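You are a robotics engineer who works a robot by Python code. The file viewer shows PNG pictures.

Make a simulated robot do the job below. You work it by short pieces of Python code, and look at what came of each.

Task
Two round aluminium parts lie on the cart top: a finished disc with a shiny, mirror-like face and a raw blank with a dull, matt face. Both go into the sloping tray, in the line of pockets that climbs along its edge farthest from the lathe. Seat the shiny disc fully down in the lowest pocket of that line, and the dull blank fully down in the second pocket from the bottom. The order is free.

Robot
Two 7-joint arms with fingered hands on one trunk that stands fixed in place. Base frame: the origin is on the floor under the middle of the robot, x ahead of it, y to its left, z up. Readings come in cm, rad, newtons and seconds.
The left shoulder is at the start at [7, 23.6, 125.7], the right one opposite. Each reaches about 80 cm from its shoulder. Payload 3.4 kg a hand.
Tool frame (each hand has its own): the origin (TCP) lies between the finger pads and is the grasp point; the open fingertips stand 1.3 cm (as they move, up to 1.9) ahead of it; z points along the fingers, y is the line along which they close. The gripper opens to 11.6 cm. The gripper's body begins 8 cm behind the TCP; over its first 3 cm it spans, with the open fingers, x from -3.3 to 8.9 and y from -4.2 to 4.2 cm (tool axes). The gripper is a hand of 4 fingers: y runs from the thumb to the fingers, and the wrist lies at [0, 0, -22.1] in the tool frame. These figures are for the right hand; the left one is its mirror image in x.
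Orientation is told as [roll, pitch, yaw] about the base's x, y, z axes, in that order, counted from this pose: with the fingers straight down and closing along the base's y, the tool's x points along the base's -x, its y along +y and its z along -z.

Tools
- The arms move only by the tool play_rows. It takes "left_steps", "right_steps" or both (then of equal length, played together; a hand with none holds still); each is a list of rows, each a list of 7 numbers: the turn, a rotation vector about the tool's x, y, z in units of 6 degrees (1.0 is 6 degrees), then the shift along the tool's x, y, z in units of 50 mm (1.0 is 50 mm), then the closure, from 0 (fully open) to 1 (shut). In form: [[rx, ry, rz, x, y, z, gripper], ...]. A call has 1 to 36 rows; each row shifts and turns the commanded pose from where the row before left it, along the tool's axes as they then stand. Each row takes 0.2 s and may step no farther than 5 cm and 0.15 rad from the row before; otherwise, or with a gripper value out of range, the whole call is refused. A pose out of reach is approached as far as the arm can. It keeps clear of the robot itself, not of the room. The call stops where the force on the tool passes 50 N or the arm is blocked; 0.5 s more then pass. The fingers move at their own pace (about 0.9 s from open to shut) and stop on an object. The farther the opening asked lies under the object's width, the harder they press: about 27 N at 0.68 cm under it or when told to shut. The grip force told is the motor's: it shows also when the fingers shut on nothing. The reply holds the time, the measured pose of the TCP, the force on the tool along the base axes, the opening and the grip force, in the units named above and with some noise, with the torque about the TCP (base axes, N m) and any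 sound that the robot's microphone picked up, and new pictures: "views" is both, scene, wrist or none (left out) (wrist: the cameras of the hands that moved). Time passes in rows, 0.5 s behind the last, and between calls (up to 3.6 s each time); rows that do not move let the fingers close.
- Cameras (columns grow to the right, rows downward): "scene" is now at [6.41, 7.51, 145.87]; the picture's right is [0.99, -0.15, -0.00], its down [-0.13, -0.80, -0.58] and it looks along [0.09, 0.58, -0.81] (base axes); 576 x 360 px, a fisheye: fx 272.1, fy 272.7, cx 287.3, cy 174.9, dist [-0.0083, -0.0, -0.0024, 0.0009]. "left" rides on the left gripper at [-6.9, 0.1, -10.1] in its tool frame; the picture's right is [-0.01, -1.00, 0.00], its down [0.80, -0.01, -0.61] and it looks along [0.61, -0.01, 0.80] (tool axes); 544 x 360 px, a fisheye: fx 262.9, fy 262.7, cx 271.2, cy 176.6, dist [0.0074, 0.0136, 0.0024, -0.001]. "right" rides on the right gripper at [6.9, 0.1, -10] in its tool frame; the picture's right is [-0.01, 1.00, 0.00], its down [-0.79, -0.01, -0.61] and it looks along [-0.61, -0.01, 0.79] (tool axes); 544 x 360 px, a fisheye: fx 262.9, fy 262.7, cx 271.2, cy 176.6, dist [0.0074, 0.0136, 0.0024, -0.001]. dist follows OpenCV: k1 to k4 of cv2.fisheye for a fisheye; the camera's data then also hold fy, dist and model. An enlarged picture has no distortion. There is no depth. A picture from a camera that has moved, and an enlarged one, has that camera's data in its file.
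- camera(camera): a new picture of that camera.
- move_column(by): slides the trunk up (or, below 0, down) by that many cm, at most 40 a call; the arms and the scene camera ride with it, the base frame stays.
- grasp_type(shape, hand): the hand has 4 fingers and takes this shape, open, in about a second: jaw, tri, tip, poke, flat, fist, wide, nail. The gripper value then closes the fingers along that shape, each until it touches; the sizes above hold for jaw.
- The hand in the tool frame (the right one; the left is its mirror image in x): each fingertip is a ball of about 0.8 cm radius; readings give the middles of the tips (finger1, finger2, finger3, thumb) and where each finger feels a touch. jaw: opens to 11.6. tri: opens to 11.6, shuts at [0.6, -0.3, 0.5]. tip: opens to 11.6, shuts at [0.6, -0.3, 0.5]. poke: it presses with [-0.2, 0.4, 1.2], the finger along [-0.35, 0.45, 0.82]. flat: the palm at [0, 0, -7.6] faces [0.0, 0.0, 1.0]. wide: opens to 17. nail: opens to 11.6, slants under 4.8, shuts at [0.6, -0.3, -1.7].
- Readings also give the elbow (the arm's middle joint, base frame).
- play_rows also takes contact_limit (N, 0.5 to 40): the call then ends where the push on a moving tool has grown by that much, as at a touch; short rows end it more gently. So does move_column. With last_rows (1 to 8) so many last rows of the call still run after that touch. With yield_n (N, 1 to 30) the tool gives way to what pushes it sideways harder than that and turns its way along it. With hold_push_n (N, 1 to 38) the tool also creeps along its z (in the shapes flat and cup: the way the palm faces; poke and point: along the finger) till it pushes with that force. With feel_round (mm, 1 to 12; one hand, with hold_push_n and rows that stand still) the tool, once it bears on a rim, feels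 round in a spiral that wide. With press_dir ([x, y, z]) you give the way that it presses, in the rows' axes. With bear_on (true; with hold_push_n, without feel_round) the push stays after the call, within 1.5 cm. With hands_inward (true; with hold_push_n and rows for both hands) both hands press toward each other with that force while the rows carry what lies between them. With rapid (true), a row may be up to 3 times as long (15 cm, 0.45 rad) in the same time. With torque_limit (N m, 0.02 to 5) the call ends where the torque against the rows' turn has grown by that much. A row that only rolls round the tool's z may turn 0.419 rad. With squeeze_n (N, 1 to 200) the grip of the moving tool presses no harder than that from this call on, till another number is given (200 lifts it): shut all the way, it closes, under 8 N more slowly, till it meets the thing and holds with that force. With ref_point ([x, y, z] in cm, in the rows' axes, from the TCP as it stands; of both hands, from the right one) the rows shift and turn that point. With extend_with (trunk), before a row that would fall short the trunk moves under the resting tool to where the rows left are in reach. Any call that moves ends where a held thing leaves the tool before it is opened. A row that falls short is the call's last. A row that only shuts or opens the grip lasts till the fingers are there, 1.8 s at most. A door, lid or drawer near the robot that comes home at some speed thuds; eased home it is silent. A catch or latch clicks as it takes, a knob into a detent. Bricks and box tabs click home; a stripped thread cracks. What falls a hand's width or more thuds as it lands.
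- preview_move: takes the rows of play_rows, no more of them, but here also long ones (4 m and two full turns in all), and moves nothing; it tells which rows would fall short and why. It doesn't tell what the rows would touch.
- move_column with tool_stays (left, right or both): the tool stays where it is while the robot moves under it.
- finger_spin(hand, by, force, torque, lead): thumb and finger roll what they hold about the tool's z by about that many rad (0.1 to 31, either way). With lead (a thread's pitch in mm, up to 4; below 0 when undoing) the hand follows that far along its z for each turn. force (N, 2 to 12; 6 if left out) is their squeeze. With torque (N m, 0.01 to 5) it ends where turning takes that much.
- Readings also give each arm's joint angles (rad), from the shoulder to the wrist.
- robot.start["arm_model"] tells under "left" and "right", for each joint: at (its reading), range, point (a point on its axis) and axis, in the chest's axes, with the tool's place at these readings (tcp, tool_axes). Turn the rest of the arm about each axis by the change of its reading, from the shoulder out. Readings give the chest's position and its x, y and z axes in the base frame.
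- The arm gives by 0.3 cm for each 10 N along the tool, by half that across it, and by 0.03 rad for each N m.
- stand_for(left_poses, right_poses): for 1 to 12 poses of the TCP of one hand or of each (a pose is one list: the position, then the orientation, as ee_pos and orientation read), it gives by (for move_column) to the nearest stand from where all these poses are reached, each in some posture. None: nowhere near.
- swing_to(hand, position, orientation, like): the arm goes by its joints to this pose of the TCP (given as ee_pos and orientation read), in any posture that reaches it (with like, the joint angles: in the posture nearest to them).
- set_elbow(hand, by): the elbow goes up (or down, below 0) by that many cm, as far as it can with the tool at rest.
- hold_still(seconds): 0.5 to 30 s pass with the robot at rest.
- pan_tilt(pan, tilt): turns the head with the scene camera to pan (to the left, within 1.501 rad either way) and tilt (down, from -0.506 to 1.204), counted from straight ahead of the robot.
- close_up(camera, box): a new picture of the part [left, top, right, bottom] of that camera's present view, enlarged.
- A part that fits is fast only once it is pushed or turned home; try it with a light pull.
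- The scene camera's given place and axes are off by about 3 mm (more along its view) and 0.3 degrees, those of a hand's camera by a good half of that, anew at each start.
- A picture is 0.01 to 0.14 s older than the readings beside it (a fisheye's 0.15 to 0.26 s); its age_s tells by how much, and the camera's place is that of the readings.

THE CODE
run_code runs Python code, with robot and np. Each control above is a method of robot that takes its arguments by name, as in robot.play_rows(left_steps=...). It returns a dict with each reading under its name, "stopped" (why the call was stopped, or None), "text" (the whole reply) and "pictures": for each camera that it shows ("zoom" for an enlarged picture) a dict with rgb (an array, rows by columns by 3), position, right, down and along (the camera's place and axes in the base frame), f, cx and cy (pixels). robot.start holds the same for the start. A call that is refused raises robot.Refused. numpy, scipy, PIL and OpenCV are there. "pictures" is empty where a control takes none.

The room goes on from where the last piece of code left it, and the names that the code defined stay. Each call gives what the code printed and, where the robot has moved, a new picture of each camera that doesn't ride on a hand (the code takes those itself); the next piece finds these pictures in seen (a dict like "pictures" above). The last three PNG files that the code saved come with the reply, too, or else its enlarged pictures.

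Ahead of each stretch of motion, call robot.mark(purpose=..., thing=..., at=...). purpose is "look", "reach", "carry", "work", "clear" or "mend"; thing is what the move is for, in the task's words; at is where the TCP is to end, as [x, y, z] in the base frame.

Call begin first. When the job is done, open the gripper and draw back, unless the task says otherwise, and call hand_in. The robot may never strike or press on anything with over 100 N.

Request:
begin()

```text
The code runs in /workdir/runs/start0.
time_s: 0.0
left_ee_pos: [30.35, 43.09, 128.74]
left_orientation: [0.001, 0.003, 0.0]
left_ft_force: [-0.2, 0.6, 0.4]
left_moment: [0.0, -0.01, 0.01]
left_gripper_width: 11.6
left_gripper_force: 0.0
left_shape: jaw
left_fingertips: [[-1.84, 6.57, 0.47], [1.92, 6.62, 0.49], [1.9, -6.62, 0.54], [-1.86, -6.57, 0.5]]
left_joint angles: [0.532, 2.086, -0.017, 1.857, -0.948, 1.934, -1.312]
left_elbow: [2.51, 47.15, 138.78]
right_ee_pos: [46.58, 9.4, 127.98]
right_orientation: [-0.002, 0.001, 0.002]
right_ft_force: [-0.2, -0.7, -0.7]
right_moment: [0.02, 0.01, -0.02]
right_gripper_width: 11.58
right_gripper_force: 0.1
right_shape: jaw
right_fingertips: [[1.91, 6.63, 0.49], [-1.94, 6.61, 0.48], [-1.87, -6.54, 0.52], [1.83, -6.6, 0.54]]
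right_joint angles: [2.04, -0.302, -1.342, 0.614, -1.361, 1.976, 2.581]
right_elbow: [29.41, -12.76, 137.68]
trunk travel left (down, up): [-76.3, 17.7]
chest position: [0.21, 0.31, 125.68]
chest axes: [[1.0, 0.0004, -0.002], [-0.0004, 1.0, -0.002], [0.002, 0.002, 1.0]]
head pan, tilt: [1.415, 0.944]
at 0 s; pictures: scene
```

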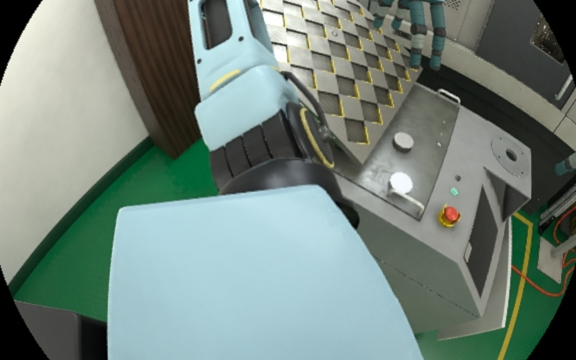

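```python
from PIL import Image
import json
print(robot.start.keys())
print(robot.start['text'] if 'text' in robot.start else '')
print(robot.start['arm_model'])
pics={}
for c in ['scene','left','right']:
    r=robot.camera(camera=c)
    p=r['pictures'][c]
    pics[c]=p
    print(c,{k:v for k,v in p.items() if k!='rgb'})
    Image.fromarray(p['rgb']).resize((p['rgb'].shape[1]*2,p['rgb'].shape[0]*2),Image.LANCZOS).save(f'{c}0.png')
```

```text
dict_keys(['stopped', 'text', 'time_s', 'left_ee_pos', 'left_orientation', 'left_ft_force', 'left_moment', 'left_gripper_width', 'left_gripper_force', 'left_shape', 'left_fingertips', 'left_joint angles', 'left_elbow', 'right_ee_pos', 'right_orientation', 'right_ft_force', 'right_moment', 'right_gripper_width', 'right_gripper_force', 'right_shape', 'right_fingertips', 'right_joint angles', 'right_elbow', 'trunk travel left (down, up)', 'chest position', 'chest axes', 'head pan, tilt', 'pictures', 'arm_model'])
time_s: 0.0
left_ee_pos: [30.35, 43.09, 128.74]
left_orientation: [0.001, 0.003, 0.0]
left_ft_force: [-0.2, 0.6, 0.4]
left_moment: [0.0, -0.01, 0.01]
left_gripper_width: 11.6
left_gripper_force: 0.0
left_shape: jaw
left_fingertips: [[-1.84, 6.57, 0.47], [1.92, 6.62, 0.49], [1.9, -6.62, 0.54], [-1.86, -6.57, 0.5]]
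left_joint angles: [0.532, 2.086, -0.017, 1.857, -0.948, 1.934, -1.312]
left_elbow: [2.51, 47.15, 138.78]
right_ee_pos: [46.58, 9.4, 127.98]
right_orientation: [-0.002, 0.001, 0.002]
right_ft_force: [-0.2, -0.7, -0.7]
right_moment: [0.02, 0.01, -0.02]
right_gripper_width: 11.58
right_gripper_force: 0.1
right_shape: jaw
right_fingertips: [[1.91, 6.63, 0.49], [-1.94, 6.61, 0.48], [-1.87, -6.54, 0.52], [1.83, -6.6, 0.54]]
right_joint angles: [2.04, -0.302, -1.342, 0.614, -1.361, 1.976, 2.581]
right_elbow: [29.41, -12.76, 137.68]
trunk travel left (down, up): [-76.3, 17.7]
chest position: [0.21, 0.31, 125.68]
chest axes: [[1.0, 0.0004, -0.002], [-0.0004, 1.0, -0.002], [0.002, 0.002, 1.0]]
head pan, tilt: [1.415, 0.944]
{'left': {'at': [0.53302, 2.08532, -0.01676, 1.85755, -0.94771, 1.93348, -1.31319], 'range': [[-1.15192, 2.96706], [-0.40143, 2.56563], [-2.56563, 2.56563], [0.03491, 2.51327], [-2.86234, 2.86234], [-2.00713, 2.00713], [-3.00197, 3.00197]], 'point': [[6.75, 16.66, 0.06], [6.75, 23.35, 0.07], [4.69, 30.49, 3.56], [2.38, 47.16, 13.12], [11.16, 47.24, 18.16], [29.8, 42.3, 25.52], [29.82, 42.32, 20.02]], 'axis': [[0.0, -1.0, -0.002], [0.8603, -0.001, 0.5098], [0.2509, -0.8696, -0.4252], [0.4293, 0.4936, -0.7563], [-0.9032, 0.239, -0.3566], [0.2543, 0.9671, 0.0041], [-0.003, -0.0035, 1.0]], 'slides': [False, False, False, False, False, False, False], 'tcp': [29.87, 42.38, 3.38], 'tool_axes': [[-1.0, -0.0006, -0.003], [-0.0006, 1.0, 0.0035], [0.003, 0.0035, -1.0]]}, 'right': {'at': [2.04081, -0.30159, -1.34181, 0.61366, -1.36136, 1.97554, 2.58082], 'range': [[-1.15192, 2.96706], [-0.40143, 2.56563], [-2.56563, 2.56563], [0.03491, 2.51327], [-2.86234, 2.86234], [-2.00713, 2.00713], [-3.00197, 3.00197]], 'point': [[6.75, -17.17, -0.01], [6.75, -23.86, -0.03], [13.73,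 -21.43, 3.54], [28.98, -13.1, 12.07], [35.96, -7.24, 16.48], [46.02, 8.81, 24.67], [46.03, 8.83, 19.17]], 'axis': [[0.0, -1.0, -0.002], [0.4546, 0.0018, -0.8907], [0.8505, 0.2962, 0.4347], [-0.3827, -0.2186, 0.8976], [0.4875, 0.7776, 0.3972], [-0.8472, 0.5312, -0.0002], [0.0021, 0.003, -1.0]], 'slides': [False, False, False, False, False, False, False], 'tcp': [46.07, 8.88, 2.53], 'tool_axes': [[-1.0, -0.0007, -0.0021], [-0.0007, 1.0, 0.003], [0.0021, 0.003, -1.0]]}}
scene {'position': array([  6.41,   7.51, 145.87]), 'right': array([ 0.988 , -0.1541, -0.0016]), 'down': array([-0.1261, -0.8018, -0.5842]), 'along': array([ 0.0887,  0.5774, -0.8116]), 'f': 272.1, 'cx': 287.3, 'cy': 174.9, 'fy': 272.7, 'dist': array([-0.0083, -0.    , -0.0024,  0.0009]), 'model': 'fisheye', 'age_s': 0.208}
left {'position': array([ 37.15,  43.22, 138.82]), 'right': array([ 7.600e-03, -9.999e-01,  2.000e-04]), 'down': array([-0.7948, -0.006 ,  0.6068]), 'along': array([-0.6067, -0.0048, -0.7949]), 'f': 262.9, 'cx': 271.2, 'cy': 176.6, 'fy': 262.7, 'dist': array([ 0.0074,  0.0136,  0.0024, -0.001 ]), 'model': 'fisheye', 'age_s': 0.207}
right {'position': array([ 39.79,   9.52, 138.07]), 'right': array([ 7.9e-03,  1.0e+00, -5.0e-04]), 'down': array([ 0.796 , -0.006 ,  0.6053]), 'along': array([ 0.6053, -0.0051, -0.796 ]), 'f': 262.9, 'cx': 271.2, 'cy': 176.6, 'fy': 262.7, 'dist': array([ 0.0074,  0.0136,  0.0024, -0.001 ]), 'model': 'fisheye', 'age_s': 0.212}
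at 0 s; pictures: scene0.png, left0.png, right0.png
```

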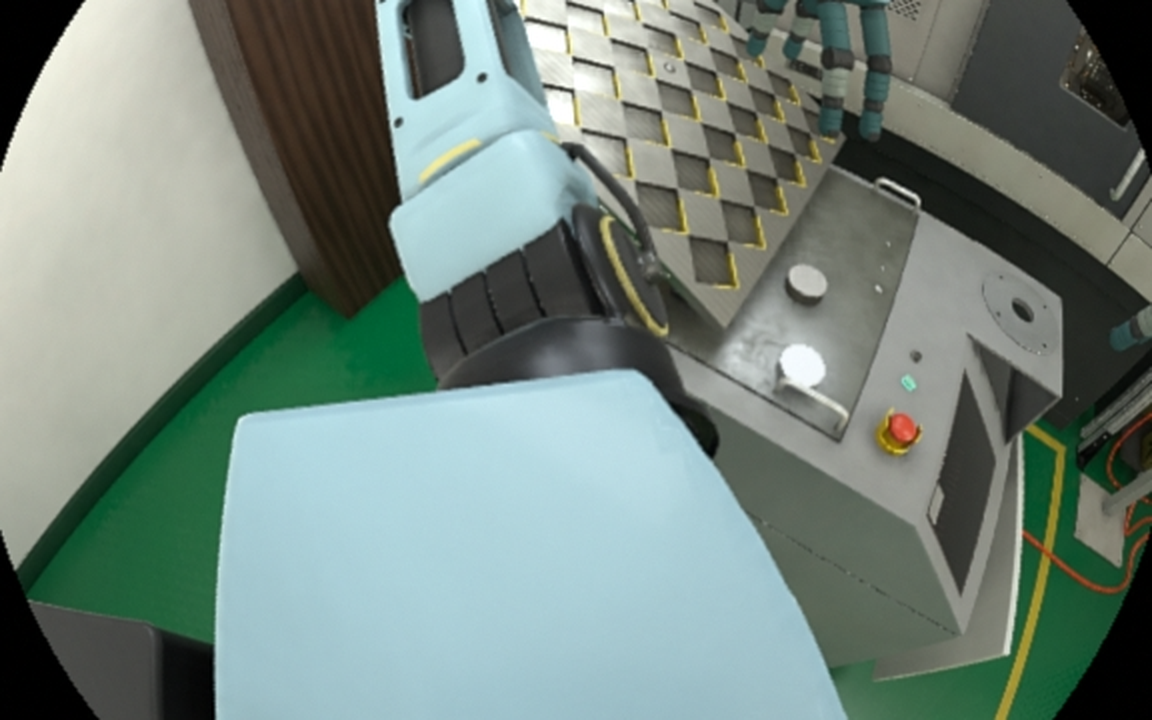

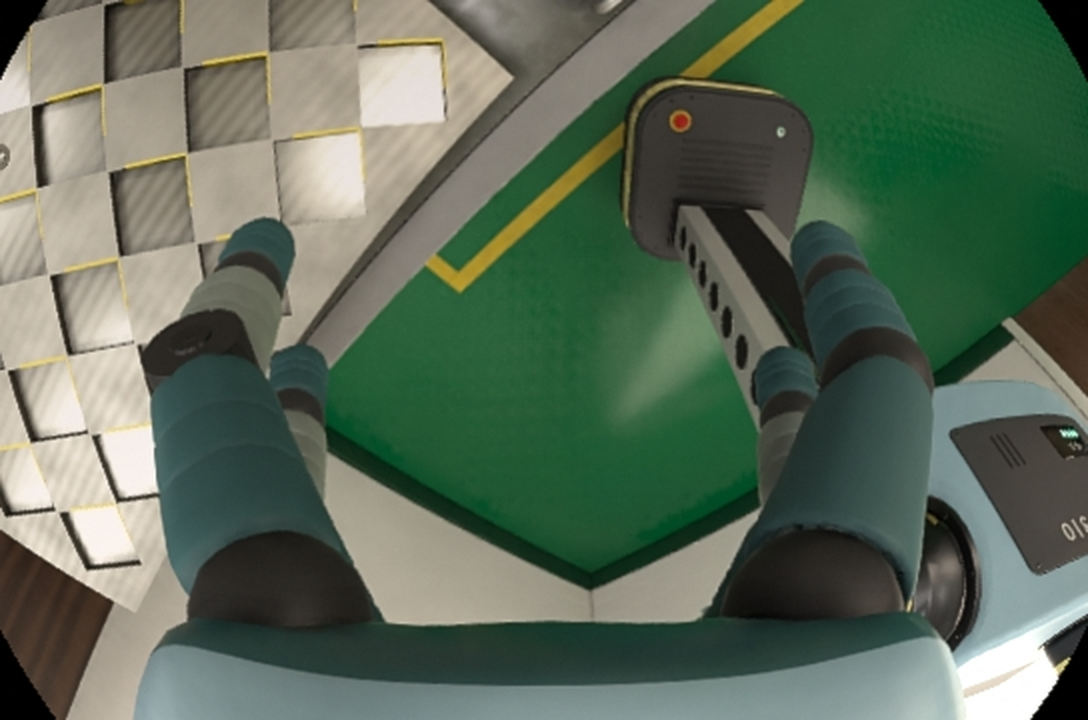

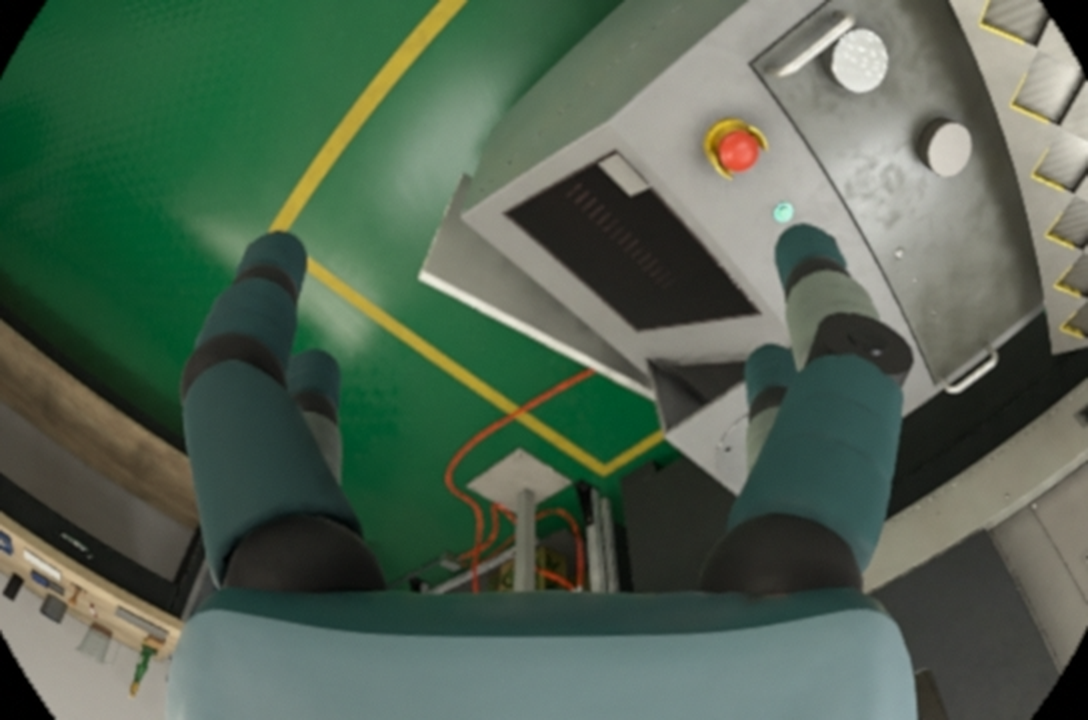

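```python
import cv2
from scipy.spatial.transform import Rotation as Rot
def ray(p,u,v):
    fy=p.get('fy',p['f'])
    x=(u-p['cx'])/p['f']; y=(v-p['cy'])/fy
    if p.get('model',None)=='fisheye':
        td=np.hypot(x,y); k=p['dist']; t=td
        for _ in range(20):
            t2=t*t
            t=td/(1+k[0]*t2+k[1]*t2**2+k[2]*t2**3+k[3]*t2**4)
        if td<1e-9: d=np.array([0,0,1.])
        else: d=np.array([np.sin(t)*x/td,np.sin(t)*y/td,np.cos(t)])
    else:
        d=np.array([x,y,1.]); d/=np.linalg.norm(d)
    w=d[0]*np.array(p['right'])+d[1]*np.array(p['down'])+d[2]*np.array(p['along'])
    return np.array(p['position'],float),w/np.linalg.norm(w)
def proj(p,P):
    P=np.atleast_2d(np.array(P,float))-np.array(p['position'])
    x=P@p['right'];y=P@p['down'];z=P@p['along']
    fy=p.get('fy',p['f'])
    if p.get('model',None)=='fisheye':
        r=np.hypot(x,y); t=np.arctan2(r,z); k=p['dist']; t2=t*t
        td=t*(1+k[0]*t2+k[1]*t2**2+k[2]*t2**3+k[3]*t2**4)
        s=td/np.maximum(r,1e-9)
        return np.stack([p['cx']+p['f']*x*s,p['cy']+fy*y*s],-1)
    return np.stack([p['cx']+p['f']*x/z,p['cy']+fy*y/z],-1)
def tri(obs):
    A=np.zeros((3,3));b=np.zeros(3);rs=[]
    for p,u,v in obs:
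        o,d=ray(p,u,v);M=np.eye(3)-np.outer(d,d);A+=M;b+=M@o;rs.append((o,d))
    X=np.linalg.solve(A,b)
    return X,[float(np.linalg.norm(np.cross(X-o,d))) for o,d in rs]
def onplane(p,u,v,P0,n):
    o,d=ray(p,u,v); return o+d*(np.dot(np.array(P0)-o,n)/np.dot(d,n))
def onz(p,u,v,z): return onplane(p,u,v,[0,0,z],np.array([0,0,1.]))
Z={}
def zoom(name,cam,box):
    r=robot.close_up(camera=cam,box=box); p=r['pictures']['zoom']; Z[name]=p
    Image.fromarray(p['rgb']).save(name+'.png')
    print(name,p['rgb'].shape,{k:v for k,v in p.items() if k!='rgb'})
    return p
zoom('s1','scene',[350,115,450,215])
zoom('r1','right',[390,0,510,100])
zoom('s2','scene',[300,70,400,170])
```

```text
s1 (576, 576, 3) {'position': array([  6.41,   7.51, 145.87]), 'right': array([ 0.988 , -0.1541, -0.0016]), 'down': array([-0.1261, -0.8018, -0.5842]), 'along': array([ 0.0887,  0.5774, -0.8116]), 'f': 1244.8, 'cx': -292.4, 'cy': 341.9, 'age_s': 0.208}
r1 (544, 544, 3) {'position': array([ 39.79,   9.52, 138.07]), 'right': array([ 7.9e-03,  1.0e+00, -5.0e-04]), 'down': array([ 0.796 , -0.006 ,  0.6053]), 'along': array([ 0.6053, -0.0051, -0.796 ]), 'f': 510.1, 'cx': -254.7, 'cy': 649.4, 'age_s': 0.212}
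s2 (576, 576, 3) {'position': array([  6.41,   7.51, 145.87]), 'right': array([ 0.988 , -0.1541, -0.0016]), 'down': array([-0.1261, -0.8018, -0.5842]), 'along': array([ 0.0887,  0.5774, -0.8116]), 'f': 1373.9, 'cx': -64.5, 'cy': 597.7, 'age_s': 0.208}
at 0 s; pictures: s1.png, r1.png, s2.png
```

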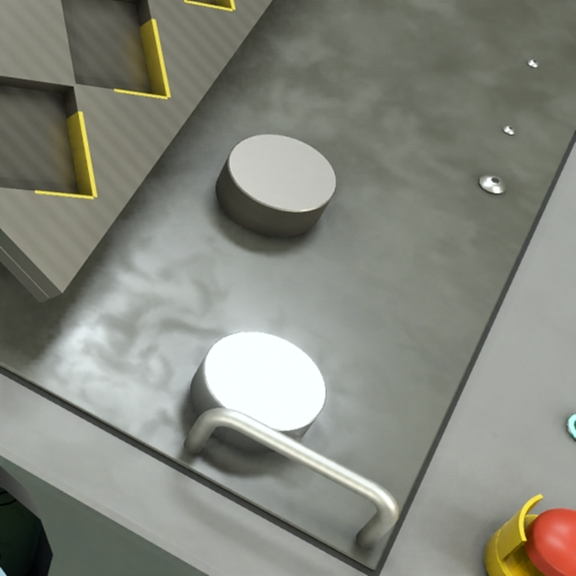

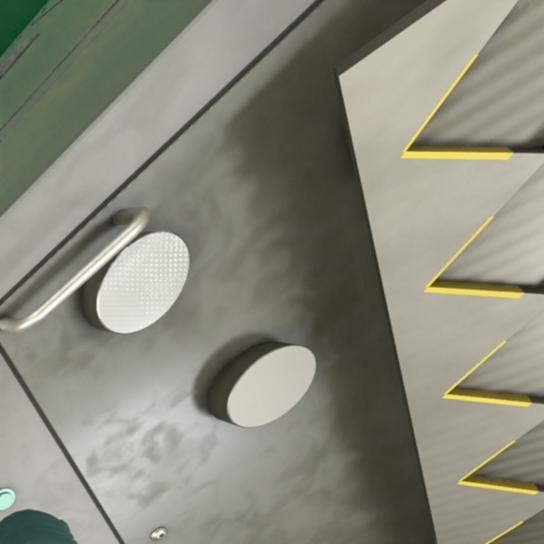

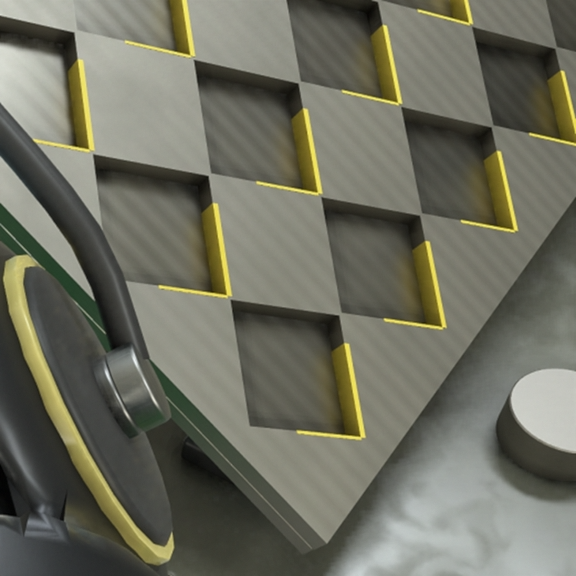

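```python
zoom('l1','left',[120,0,270,150])
zoom('s3','scene',[240,0,440,170])
zoom('l2','left',[0,0,300,330])
```

```text
l1 (544, 544, 3) {'position': array([ 37.15,  43.22, 138.82]), 'right': array([ 7.600e-03, -9.999e-01,  2.000e-04]), 'down': array([-0.7948, -0.006 ,  0.6068]), 'along': array([-0.6067, -0.0048, -0.7949]), 'f': 677.2, 'cx': 535.3, 'cy': 612.5, 'age_s': 0.207}
s3 (576, 576, 3) {'position': array([  6.41,   7.51, 145.87]), 'right': array([ 0.988 , -0.1541, -0.0016]), 'down': array([-0.1261, -0.8018, -0.5842]), 'along': array([ 0.0887,  0.5774, -0.8116]), 'f': 595.4, 'cx': 122.4, 'cy': 552.4, 'age_s': 0.208}
l2 (544, 544, 3) {'position': array([ 37.15,  43.22, 138.82]), 'right': array([ 7.600e-03, -9.999e-01,  2.000e-04]), 'down': array([-0.7948, -0.006 ,  0.6068]), 'along': array([-0.6067, -0.0048, -0.7949]), 'f': 126.8, 'cx': 271.8, 'cy': 271.8, 'age_s': 0.207}
at 0 s; pictures: l1.png, s3.png, l2.png
```

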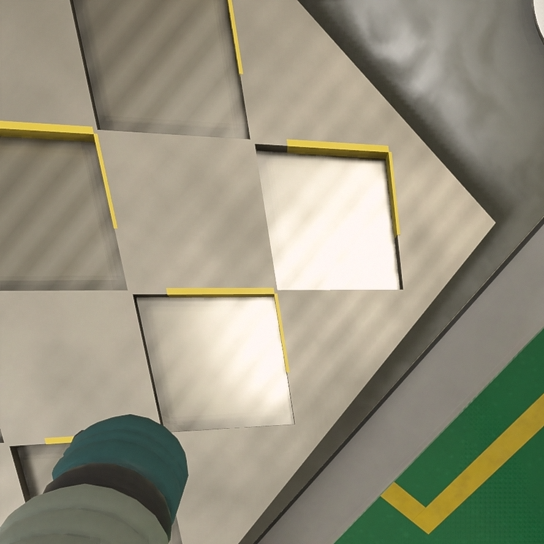

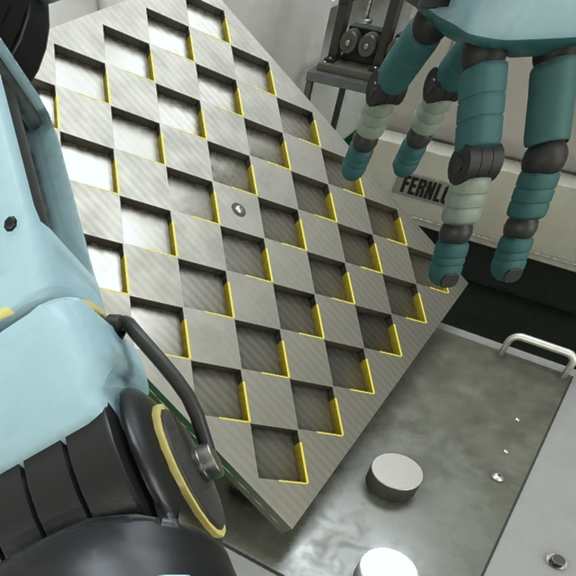

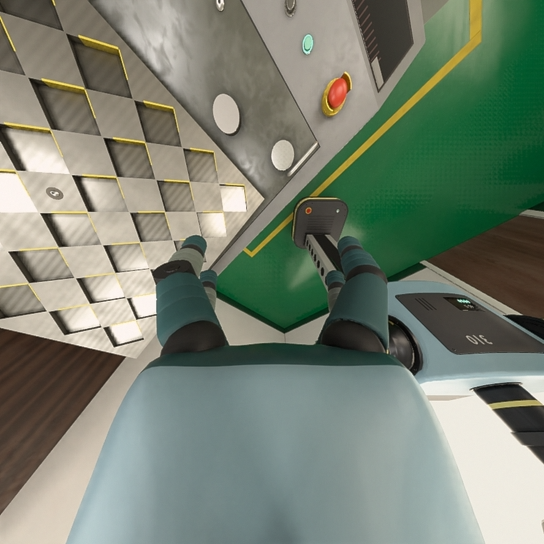

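```python
np.set_printoptions(precision=2,suppress=True,linewidth=150)
s1,s2,r1,l1,s3,l2=[Z[k] for k in ['s1','s2','r1','l1','s3','l2']]
print('tray corner',tri([(s2,326,543),(l1,495,222),(r1,339,76)]))
print('p1 low',tri([(s2,364,439),(l1,391,146),(r1,402,156)]))
print('p1 left',tri([(s2,249,426),(l1,403,290)]))
print('p1 top',tri([(s2,232,301),(l1,275,289)]))
print('p1 right',tri([(s2,340,314),(l1,255,144)]))
print('p2 low',tri([(s2,231,298),(l1,277,288)]))
print('p2 top',tri([(s2,95,154),(l1,162,425)]))
print('p2 right',tri([(s2,210,175),(l1,133,294)]))
print('dull',tri([(s1,282,172),(r1,271,386),(l2,226,113)]))
print('shiny',tri([(s1,264,381),(r1,143,282),(l2,282,155)]))
zoom('l3','left',[170,-120,370,30]) 
```

```text
tray corner (array([31.3 , 45.38, 92.95]), [0.21679695546556849, 0.19975290902369677, 0.22242156036426042])
p1 low (array([34.95, 50.94, 93.84]), [0.18393279971676074, 0.1597339670668399, 0.18846591004672758])
p1 left (array([28.34, 50.63, 96.49]), [0.20652968192108176, 0.20652968192108956])
p1 top (array([28.88, 57.11, 98.75]), [0.3015324025027317, 0.3015324025027497])
p1 right (array([35.21, 57.43, 96.58]), [0.2075927449841333, 0.20759274498413496])
p2 low (array([28.87, 57.03, 98.91]), [0.17732681455398838, 0.1773268145540061])
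p2 top (array([ 22.94,  63.17, 103.6 ]), [0.10193389831070357, 0.10193389831070875])
p2 right (array([ 29.12,  63.45, 101.52]), [0.2325037548256912, 0.23250375482567992])
dull (array([49.02, 54.45, 89.97]), [0.21177025015761816, 0.4786337230869772, 0.30992861242027886])
shiny (array([41.6 , 40.13, 89.89]), [0.2562122038495111, 0.3495349039219903, 0.23201963216522356])
Traceback (most recent call last):
  File "code4", line 14, in <module>
    zoom('l3','left',[170,-120,370,30])
    ~~~~^^^^^^^^^^^^^^^^^^^^^^^^^^^^^^^
  File "code2", line 39, in zoom
    r=robot.close_up(camera=cam,box=box); p=r['pictures']['zoom']; Z[name]=p
Refused: -120 is not a number from 0 to 360
at 0 s; pictures: none, as the robot has not moved
```

```python
zoom('s4','scene',[375,162,435,222])
zoom('s5','scene',[375,112,435,172])
zoom('r2','right',[375,0,455,70])
```

```text
s4 (576, 576, 3) {'position': array([  6.41,   7.51, 145.87]), 'right': array([ 0.99, -0.15, -0.  ]), 'down': array([-0.13, -0.8 , -0.58]), 'along': array([ 0.09,  0.58, -0.81]), 'f': 2070.4, 'cx': -692.2, 'cy': 140.8, 'age_s': 0.208}
s5 (576, 576, 3) {'position': array([  6.41,   7.51, 145.87]), 'right': array([ 0.99, -0.15, -0.  ]), 'down': array([-0.13, -0.8 , -0.58]), 'along': array([ 0.09,  0.58, -0.81]), 'f': 2028.1, 'cx': -678.1, 'cy': 565.5, 'age_s': 0.208}
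r2 (544, 544, 3) {'position': array([ 39.79,   9.52, 138.07]), 'right': array([ 0.01,  1.  , -0.  ]), 'down': array([ 0.8 , -0.01,  0.61]), 'along': array([ 0.61, -0.01, -0.8 ]), 'f': 952.9, 'cx': -420.4, 'cy': 951.1, 'age_s': 0.212}
at 0 s; pictures: s4.png, s5.png, r2.png
```

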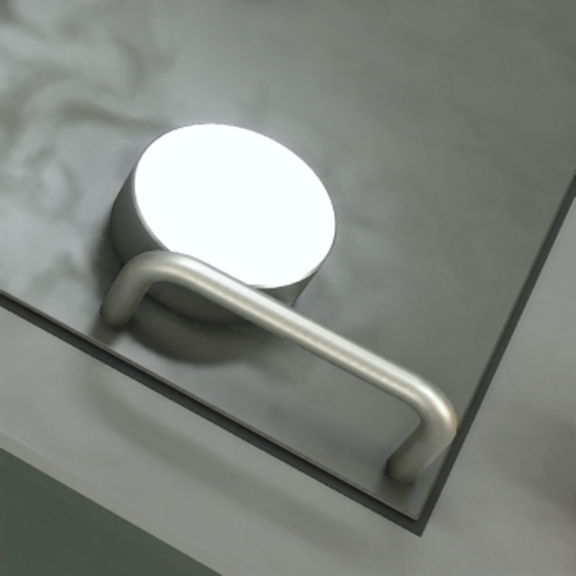

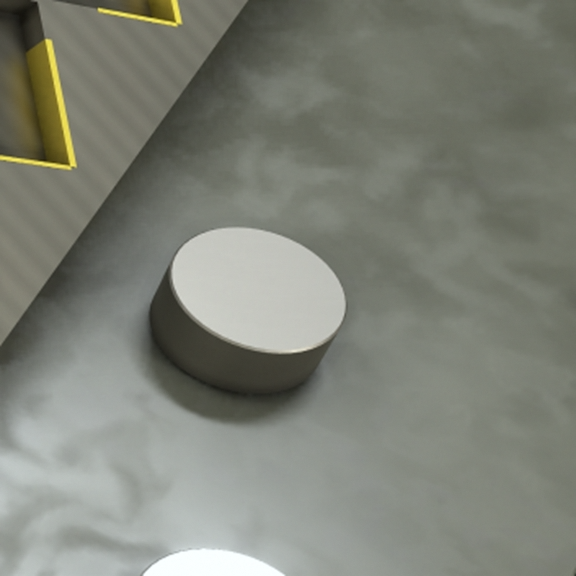

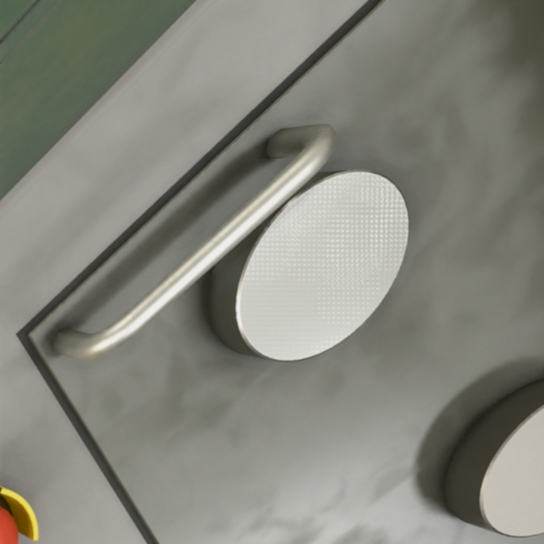

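```python
zoom('s6','scene',[330,105,385,160])
zoom('r3','right',[445,45,505,105])
zoom('l4','left',[165,5,240,80])
```

```text
s6 (576, 576, 3) {'position': array([  6.41,   7.51, 145.87]), 'right': array([ 0.99, -0.15, -0.  ]), 'down': array([-0.13, -0.8 , -0.58]), 'along': array([ 0.09,  0.58, -0.81]), 'f': 2148.7, 'cx': -296.0, 'cy': 642.2, 'age_s': 0.208}
r3 (544, 544, 3) {'position': array([ 39.79,   9.52, 138.07]), 'right': array([ 0.01,  1.  , -0.  ]), 'down': array([ 0.8 , -0.01,  0.61]), 'along': array([ 0.61, -0.01, -0.8 ]), 'f': 975.2, 'cx': -774.5, 'cy': 802.9, 'age_s': 0.212}
l4 (544, 544, 3) {'position': array([ 37.15,  43.22, 138.82]), 'right': array([ 0.01, -1.  ,  0.  ]), 'down': array([-0.79, -0.01,  0.61]), 'along': array([-0.61, -0.  , -0.79]), 'f': 1284.3, 'cx': 673.4, 'cy': 1040.0, 'age_s': 0.207}
at 0 s; pictures: s6.png, r3.png, l4.png
```

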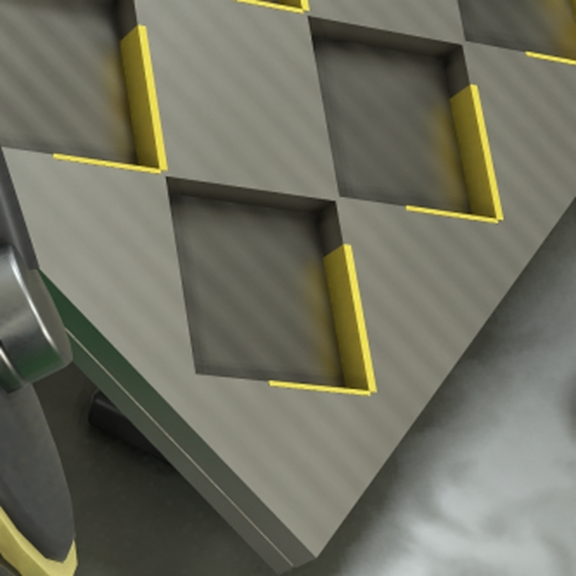

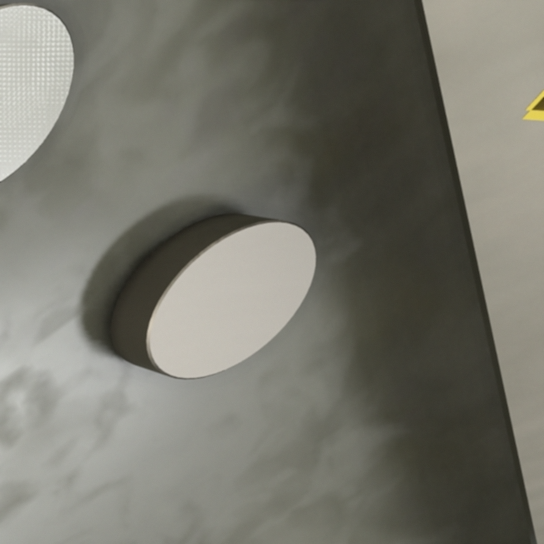

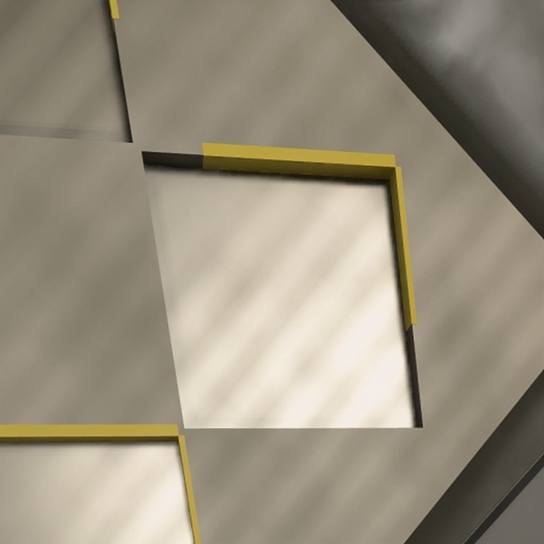

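```python
from scipy.optimize import least_squares
s4,s5,s6,r2,r3,l4=[Z[k] for k in ['s4','s5','s6','r2','r3','l4']]
P1={}
for k,a,b in [('top',(166,176),(184,428)),('right',(336,201),(141,151)),('low',(371,390),(395,167)),('left',(196,373),(423,428))]:
    P1[k],e=tri([(s6,*a),(l4,*b)]);print(k,P1[k],e)
print([np.linalg.norm(P1[a]-P1[b]) for a,b in [('top','right'),('right','low'),('low','left'),('left','top'),('top','low'),('left','right')]])
nn=np.cross(P1['right']-P1['left'],P1['top']-P1['low']);nn/=np.linalg.norm(nn);print(nn,np.degrees(np.arccos(nn[2])),np.degrees(np.arctan2(nn[1],nn[0])))
def contour(p,seed,tol):
    g=cv2.GaussianBlur(p['rgb'],(3,3),0).astype(float).mean(2)
    m=(g>tol).astype(np.uint8)
    m=cv2.morphologyEx(m,cv2.MORPH_OPEN,np.ones((5,5),np.uint8))
    n,lab=cv2.connectedComponents(m)
    m=(lab==lab[seed[1],seed[0]]).astype(np.uint8)
    c=max(cv2.findContours(m,cv2.RETR_EXTERNAL,cv2.CHAIN_APPROX_NONE)[0],key=len)[:,0,:]
    return c
def fitcirc(obs,x0):
    def res(x):
        out=[]
        for p,pts in obs:
            Q=np.array([onz(p,u,v,x[2]) for u,v in pts])
            out+=list(np.hypot(Q[:,0]-x[0],Q[:,1]-x[1])-x[3])
        return out
    r=least_squares(res,x0,loss='soft_l1',f_scale=0.03);return r.x,np.std(r.fun)
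cd_s=contour(s5,(260,290),150)[::8];cd_r=contour(r3,(230,300),150)[::8]
print('dull',fitcirc([(s5,cd_s),(r3,cd_r)],[49,54,90,3]))
cs_s=np.array([(133,185),(150,145),(180,127),(215,124),(260,134),(300,160),(328,195),(336,228),(325,262),(298,284),(268,290),(140,220),(160,247)])
cs_r=np.array([(236,305),(245,265),(270,222),(305,188),(355,171),(390,182),(409,225),(400,270),(370,315),(330,348),(290,361),(252,348)])
print('shiny',fitcirc([(s4,cs_s),(r2,cs_r)],[41,40,90,3]))
print('handle foot1',tri([(s4,114,316),(r2,274,147)]))
print('handle foot2',tri([(s4,401,472),(r2,62,342)]))
print('plate corner',tri([(s4,418,519),(r2,27,333)]))
print('handle bend1',tri([(s4,160,263),(r2,322,140)]))
print('handle bend2',tri([(s4,438,410),(r2,95,348)]))
print('screw',tri([(s1,491,184),(r1,158,534)]))
```

```text
top [28.82 57.   98.89] [0.2339052674684485, 0.23390526746845297]
right [35.23 57.49 96.43] [0.22686801443061191, 0.22686801443062368]
low [34.79 51.06 94.17] [0.22009835972840566, 0.22009835972842542]
left [28.36 50.59 96.55] [0.2119874926634474, 0.21198749266344877]
[np.float64(6.881597001232186), np.float64(6.832326380125628), np.float64(6.873663722792658), np.float64(6.832948318316589), np.float64(9.660026077327739), np.float64(9.728890116674904)]
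[ 0.35 -0.34  0.87] 29.276920582115952 -43.601791823898225
dull (array([48.55, 53.53, 90.94,  3.06]), np.float64(0.16484244168694176))
shiny (array([41.45, 39.62, 90.59,  3.17]), np.float64(0.07397853054451947))
handle foot1 (array([37.47, 37.59, 87.97]), [0.11835499784932901, 0.1183549978493526])
handle foot2 (array([44.04, 30.91, 88.09]), [0.053318743039105165, 0.05331874303911928])
plate corner (array([43.67, 29.22, 88.31]), [0.09341580256980267, 0.09341580256980019])
handle bend1 (array([37.47, 37.11, 91.89]), [0.13387839891022144, 0.13387839891021017])
handle bend2 (array([44.01, 31.23, 91.15]), [0.22116653814829892, 0.2211665381483043])
screw (array([62.84, 52.62, 88.37]), [0.16779734038907715, 0.16779734038906793])
at 0 s; pictures: none, as the robot has not moved
```

```python
cd_s=np.array([(170,274),(180,248),(205,231),(238,227),(280,236),(318,258),(340,283),(346,305),(338,331),(315,348),(283,353),(245,347),(205,327),(180,301)])
cd_r=np.array([(146,340),(155,305),(180,270),(220,239),(275,221),(303,229),(316,258),(308,290),(280,328),(240,362),(190,379),(160,369)])
xd,_=fitcirc([(s5,cd_s),(r3,cd_r)],[49,54,90,3]);print('dull',xd,_)
xs,_=fitcirc([(s4,cs_s),(r2,cs_r)],[41,40,90,3]);print('shiny',xs,_)
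def overlay(p,lines,name=None,scale=1):
    im=cv2.resize(p['rgb'].copy(),None,fx=scale,fy=scale,interpolation=cv2.INTER_CUBIC)
    for L,col in lines:
        q=(proj(p,L)+0.5)*scale-0.5
        cv2.polylines(im,[np.round(q*16).astype(np.int32)],False,col,1,cv2.LINE_AA,4)
    if name: Image.fromarray(im).save(name)
    return im
def circ(c,r,n=np.array([0,0,1.])):
    a=np.cross(n,[1,0,0]);a/=np.linalg.norm(a);b=np.cross(n,a);t=np.linspace(0,2*np.pi,80)[:,None]
    return np.array(c)+r*(np.cos(t)*a+np.sin(t)*b)
ims=[]
for p,x in [(s5,xd),(r3,xd),(s4,xs),(r2,xs)]:
    im=overlay(p,[(circ(x[:3],x[3]),(255,0,0)),(circ(x[:3]-[0,0,2.5],x[3]),(0,255,0))])
    ims.append(cv2.resize(im,(576,576)))
Image.fromarray(np.vstack([np.hstack(ims[:2]),np.hstack(ims[2:])])).save('o1.png')
sq=np.array([P1[k] for k in ['top','right','low','left','top']])
a=overlay(s6,[(sq,(255,0,0)),(sq-nn*1.2,(0,255,0))],scale=2)[250:850,250:850]
b=overlay(l4,[(sq,(255,0,0)),(sq-nn*1.2,(0,255,0))],scale=2)[270:870,270:870]
Image.fromarray(np.hstack([a,b])).save('o2.png')
```

```text
dull [48.62 53.68 90.82  3.13] 0.17856826332008832
shiny [41.45 39.62 90.59  3.17] 0.07397853054451947
at 0 s; pictures: o1.png, o2.png
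```

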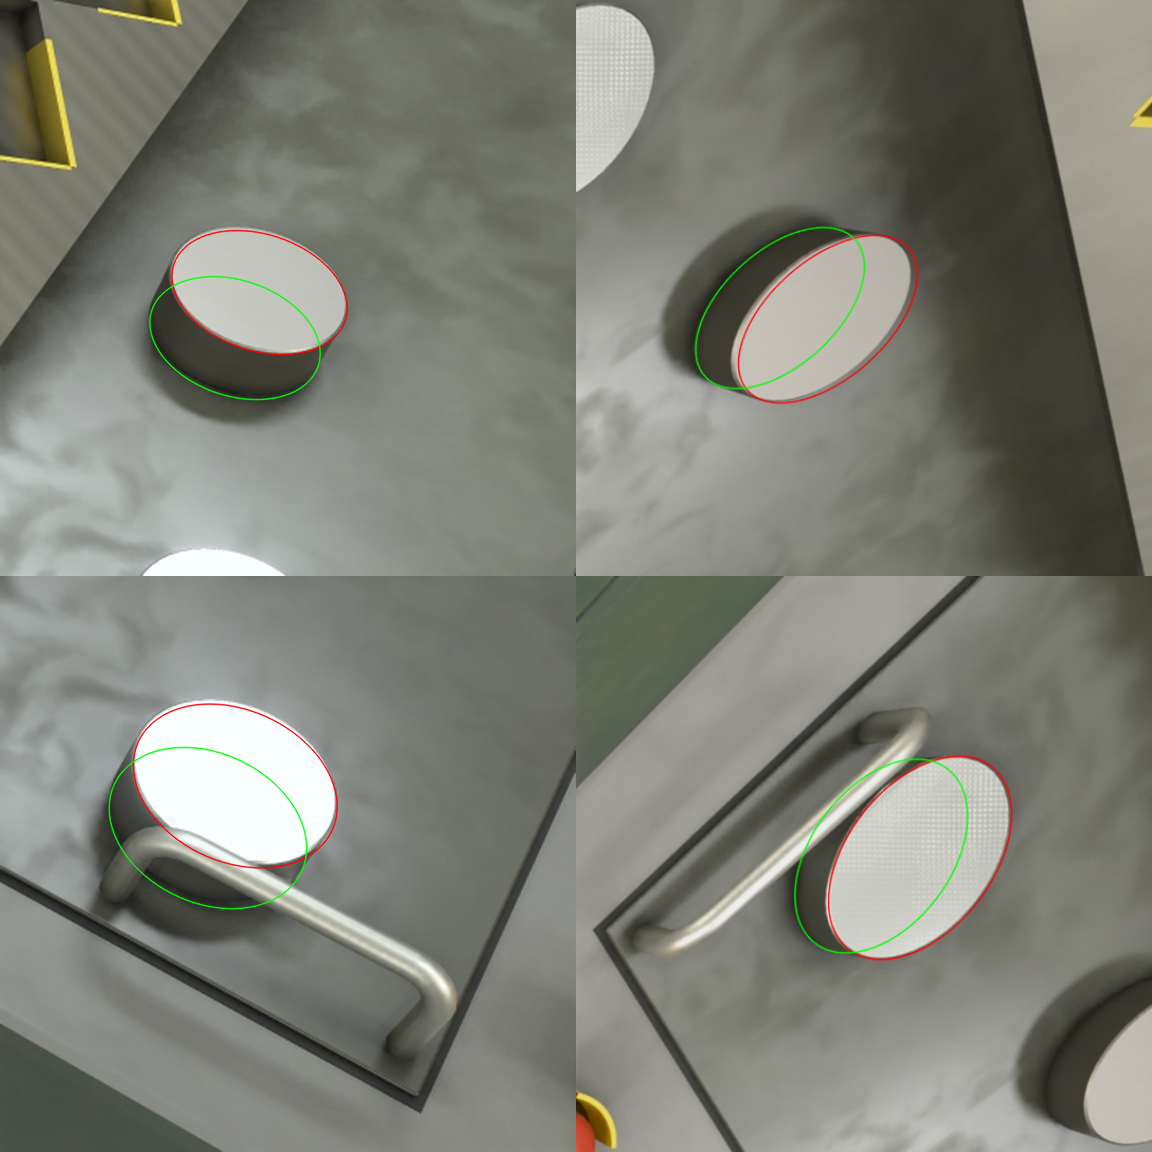

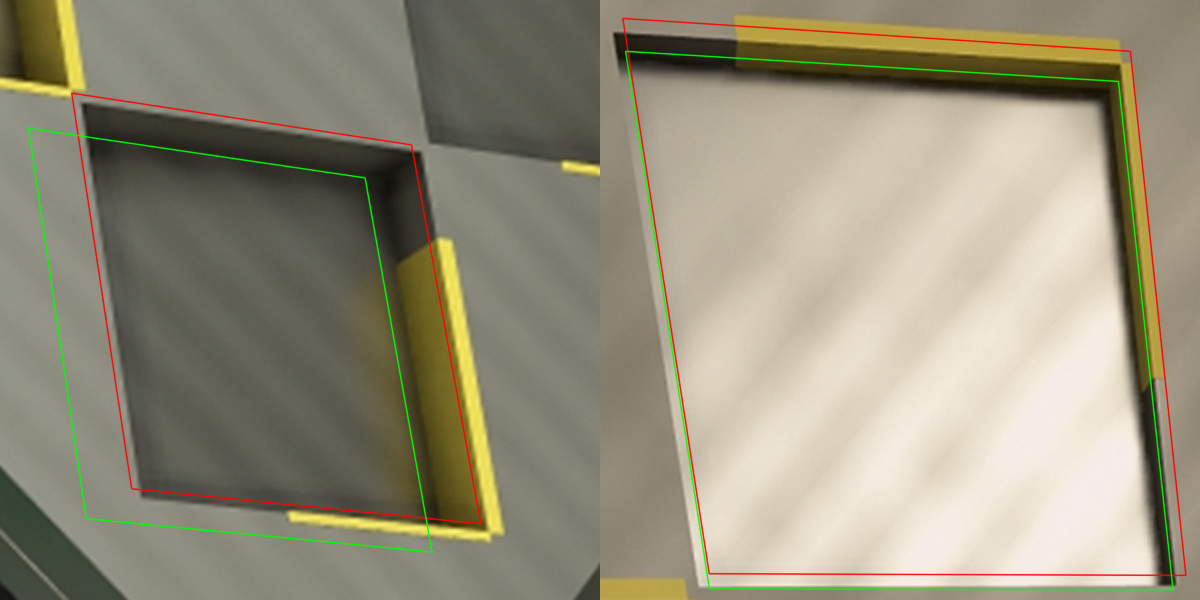

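```python
from scipy.spatial.transform import Slerp
R0=np.diag([-1.,1,-1])
def Rof(rpy): return Rot.from_euler('xyz',rpy).as_matrix()@R0
def rpyof(R): return Rot.from_matrix(R@R0.T).as_euler('xyz')
def Ryaw(deg): return Rof([0,0,np.radians(deg)])
def pose(r): return np.array(r['left_ee_pos'],float),Rof(r['left_orientation'])
def rows_from(p,R,traj):
    rows=[]
    for q,Q,g in traj:
        rv=Rot.from_matrix(R.T@Q).as_rotvec(); d=R.T@(q-p)
        assert np.linalg.norm(rv)<0.149 and np.linalg.norm(d)<4.99,(rv,d)
        rows.append([*(np.degrees(rv)/6),*(d/5),float(g)]); p,R=q,Q
    return [[float(x) for x in r] for r in rows]
def ease(t): return 0.35*t+0.65*(3*t*t-2*t**3)
def bez(pts,t):
    pts=[np.array(q,float) for q in pts]
    while len(pts)>1: pts=[a+(b-a)*t for a,b in zip(pts[:-1],pts[1:])]
    return pts[0]
def path(pts,Ra,Rb,ga,gb,n,r0=0,r1=1,g0=0,g1=1,ez=ease):
    sl=Slerp([0,1],Rot.from_matrix([Ra,Rb]));out=[]
    for i in range(1,n+1):
        t=ez(i/n); tr=np.clip((t-r0)/(r1-r0),0,1); tg=np.clip((t-g0)/(g1-g0),0,1)
        out.append((bez(pts,t),sl(tr).as_matrix(),ga+(gb-ga)*tg))
    return out
def show(r,keys=('stopped','time_s','left_ee_pos','left_orientation','left_ft_force','left_moment','left_gripper_width','left_gripper_force','left_fingertips','left_elbow','left_joint angles','chest position')):
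    print(r['text'])
pc,Rc=pose(robot.start)
Rg1=Ryaw(52)
tgt=np.array([41.5,39.75,99.5])
tr=path([pc,[39,40.5,118],[41.5,39.75,108],tgt],Rc,Rg1,0,0.345,13)
rows=rows_from(pc,Rc,tr)
print(robot.preview_move(left_steps=rows)['text'])
```

```text
every row is in reach
left fingertips at the last pose, as now bent (base frame): [[37.4, 45.0, 99.1], [35.1, 42.0, 99.1], [45.5, 33.9, 99.1], [47.8, 36.9, 99.1]]
at 0 s; pictures: scene
```

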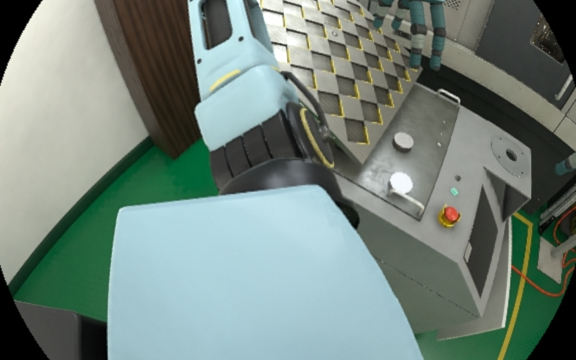

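```python
robot.mark(purpose='reach',thing='shiny disc',at=[41.5,39.75,90.8])
r=robot.play_rows(left_steps=rows,views='both');show(r)
pc,Rc,gc=tr[-1]
p=r['pictures']['left'];pics['L1']=p
Image.fromarray(p['rgb']).resize((1088,720),Image.LANCZOS).save('L1.png')
print(proj(p,xs[:3]))
```

```text
time_s: 3.2
left_ee_pos: [41.49, 39.5, 99.59]
left_orientation: [-0.006, 0.001, 0.907]
left_ft_force: [-0.2, -0.6, -0.7]
left_moment: [-0.02, -0.01, 0.03]
left_gripper_width: 7.59
left_gripper_force: 0.1
left_shape: jaw
left_fingertips: [[-1.91, 4.5, 0.47], [1.86, 4.53, 0.49], [1.92, -4.55, 0.52], [-1.87, -4.55, 0.53]]
left_joint angles: [-0.449, 2.211, -0.01, 1.925, -1.117, 0.918, -0.316]
left_elbow: [16.7, 45.89, 139.02]
right_ee_pos: [46.59, 9.38, 128.02]
right_orientation: [-0.002, 0.003, 0.002]
right_ft_force: [0.8, -0.5, 0.5]
right_moment: [0.01, -0.01, -0.01]
right_gripper_width: 11.58
right_gripper_force: 0.1
right_shape: jaw
right_fingertips: [[1.91, 6.63, 0.49], [-1.94, 6.61, 0.48], [-1.87, -6.54, 0.52], [1.83, -6.6, 0.54]]
right_joint angles: [2.044, -0.304, -1.34, 0.609, -1.361, 1.977, 2.58]
right_elbow: [29.22, -12.53, 137.95]
left joints allow a turn about the tool's z of: [2.793, -3.491]
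trunk travel left (down, up): [-76.3, 17.7]
chest position: [0.22, 0.24, 125.68]
chest axes: [[1.0, 0.0, -0.0025], [0.0, 1.0, -0.002], [0.0025, 0.002, 1.0]]
head pan, tilt: [1.415, 0.944]
[[269.01  98.16]]
at 3 s; pictures: scene, L1.png
```

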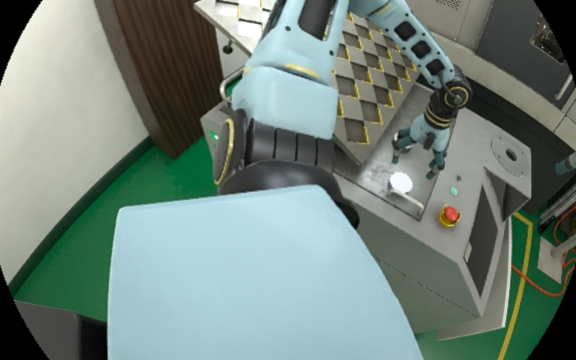

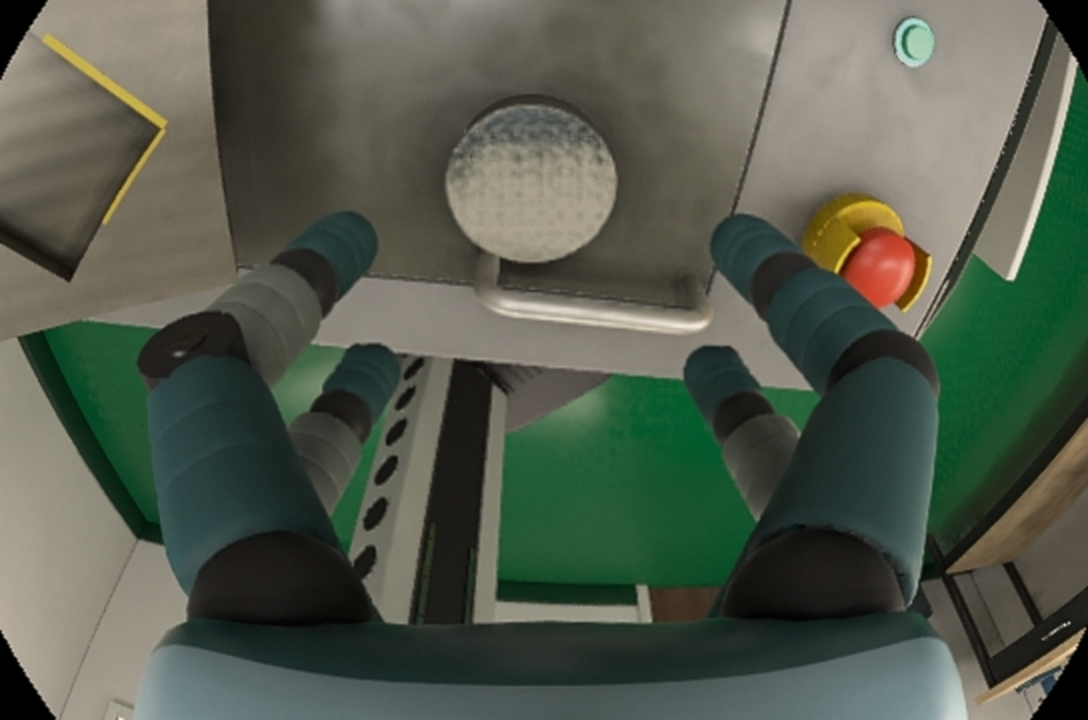

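```python
r=robot.camera(camera='left');print(r['text']);pics['L1']=r['pictures']['left']
a1=zoom('a1','left',[195,30,365,200])
a2=zoom('a2','left',[0,10,170,180])
a3=zoom('a3','scene',[380,115,460,195])
```

```text
taken
a1 (544, 544, 3) {'position': array([ 45.74,  45.16, 109.52]), 'right': array([ 0.79, -0.61,  0.01]), 'down': array([-0.49, -0.63,  0.61]), 'along': array([-0.37, -0.49, -0.79]), 'f': 725.7, 'cx': 241.3, 'cy': 474.4, 'age_s': 0.217}
a2 (544, 544, 3) {'position': array([ 45.74,  45.16, 109.52]), 'right': array([ 0.79, -0.61,  0.01]), 'down': array([-0.49, -0.63,  0.61]), 'along': array([-0.37, -0.49, -0.79]), 'f': 251.4, 'cx': 538.8, 'cy': 538.8, 'age_s': 0.217}
a3 (576, 576, 3) {'position': array([  6.5 ,   7.5 , 145.84]), 'right': array([ 0.99, -0.15, -0.  ]), 'down': array([-0.13, -0.8 , -0.58]), 'along': array([ 0.09,  0.58, -0.81]), 'f': 1440.3, 'cx': -512.2, 'cy': 414.1, 'age_s': 0.218}
at 3 s; pictures: a1.png, a2.png, a3.png
```

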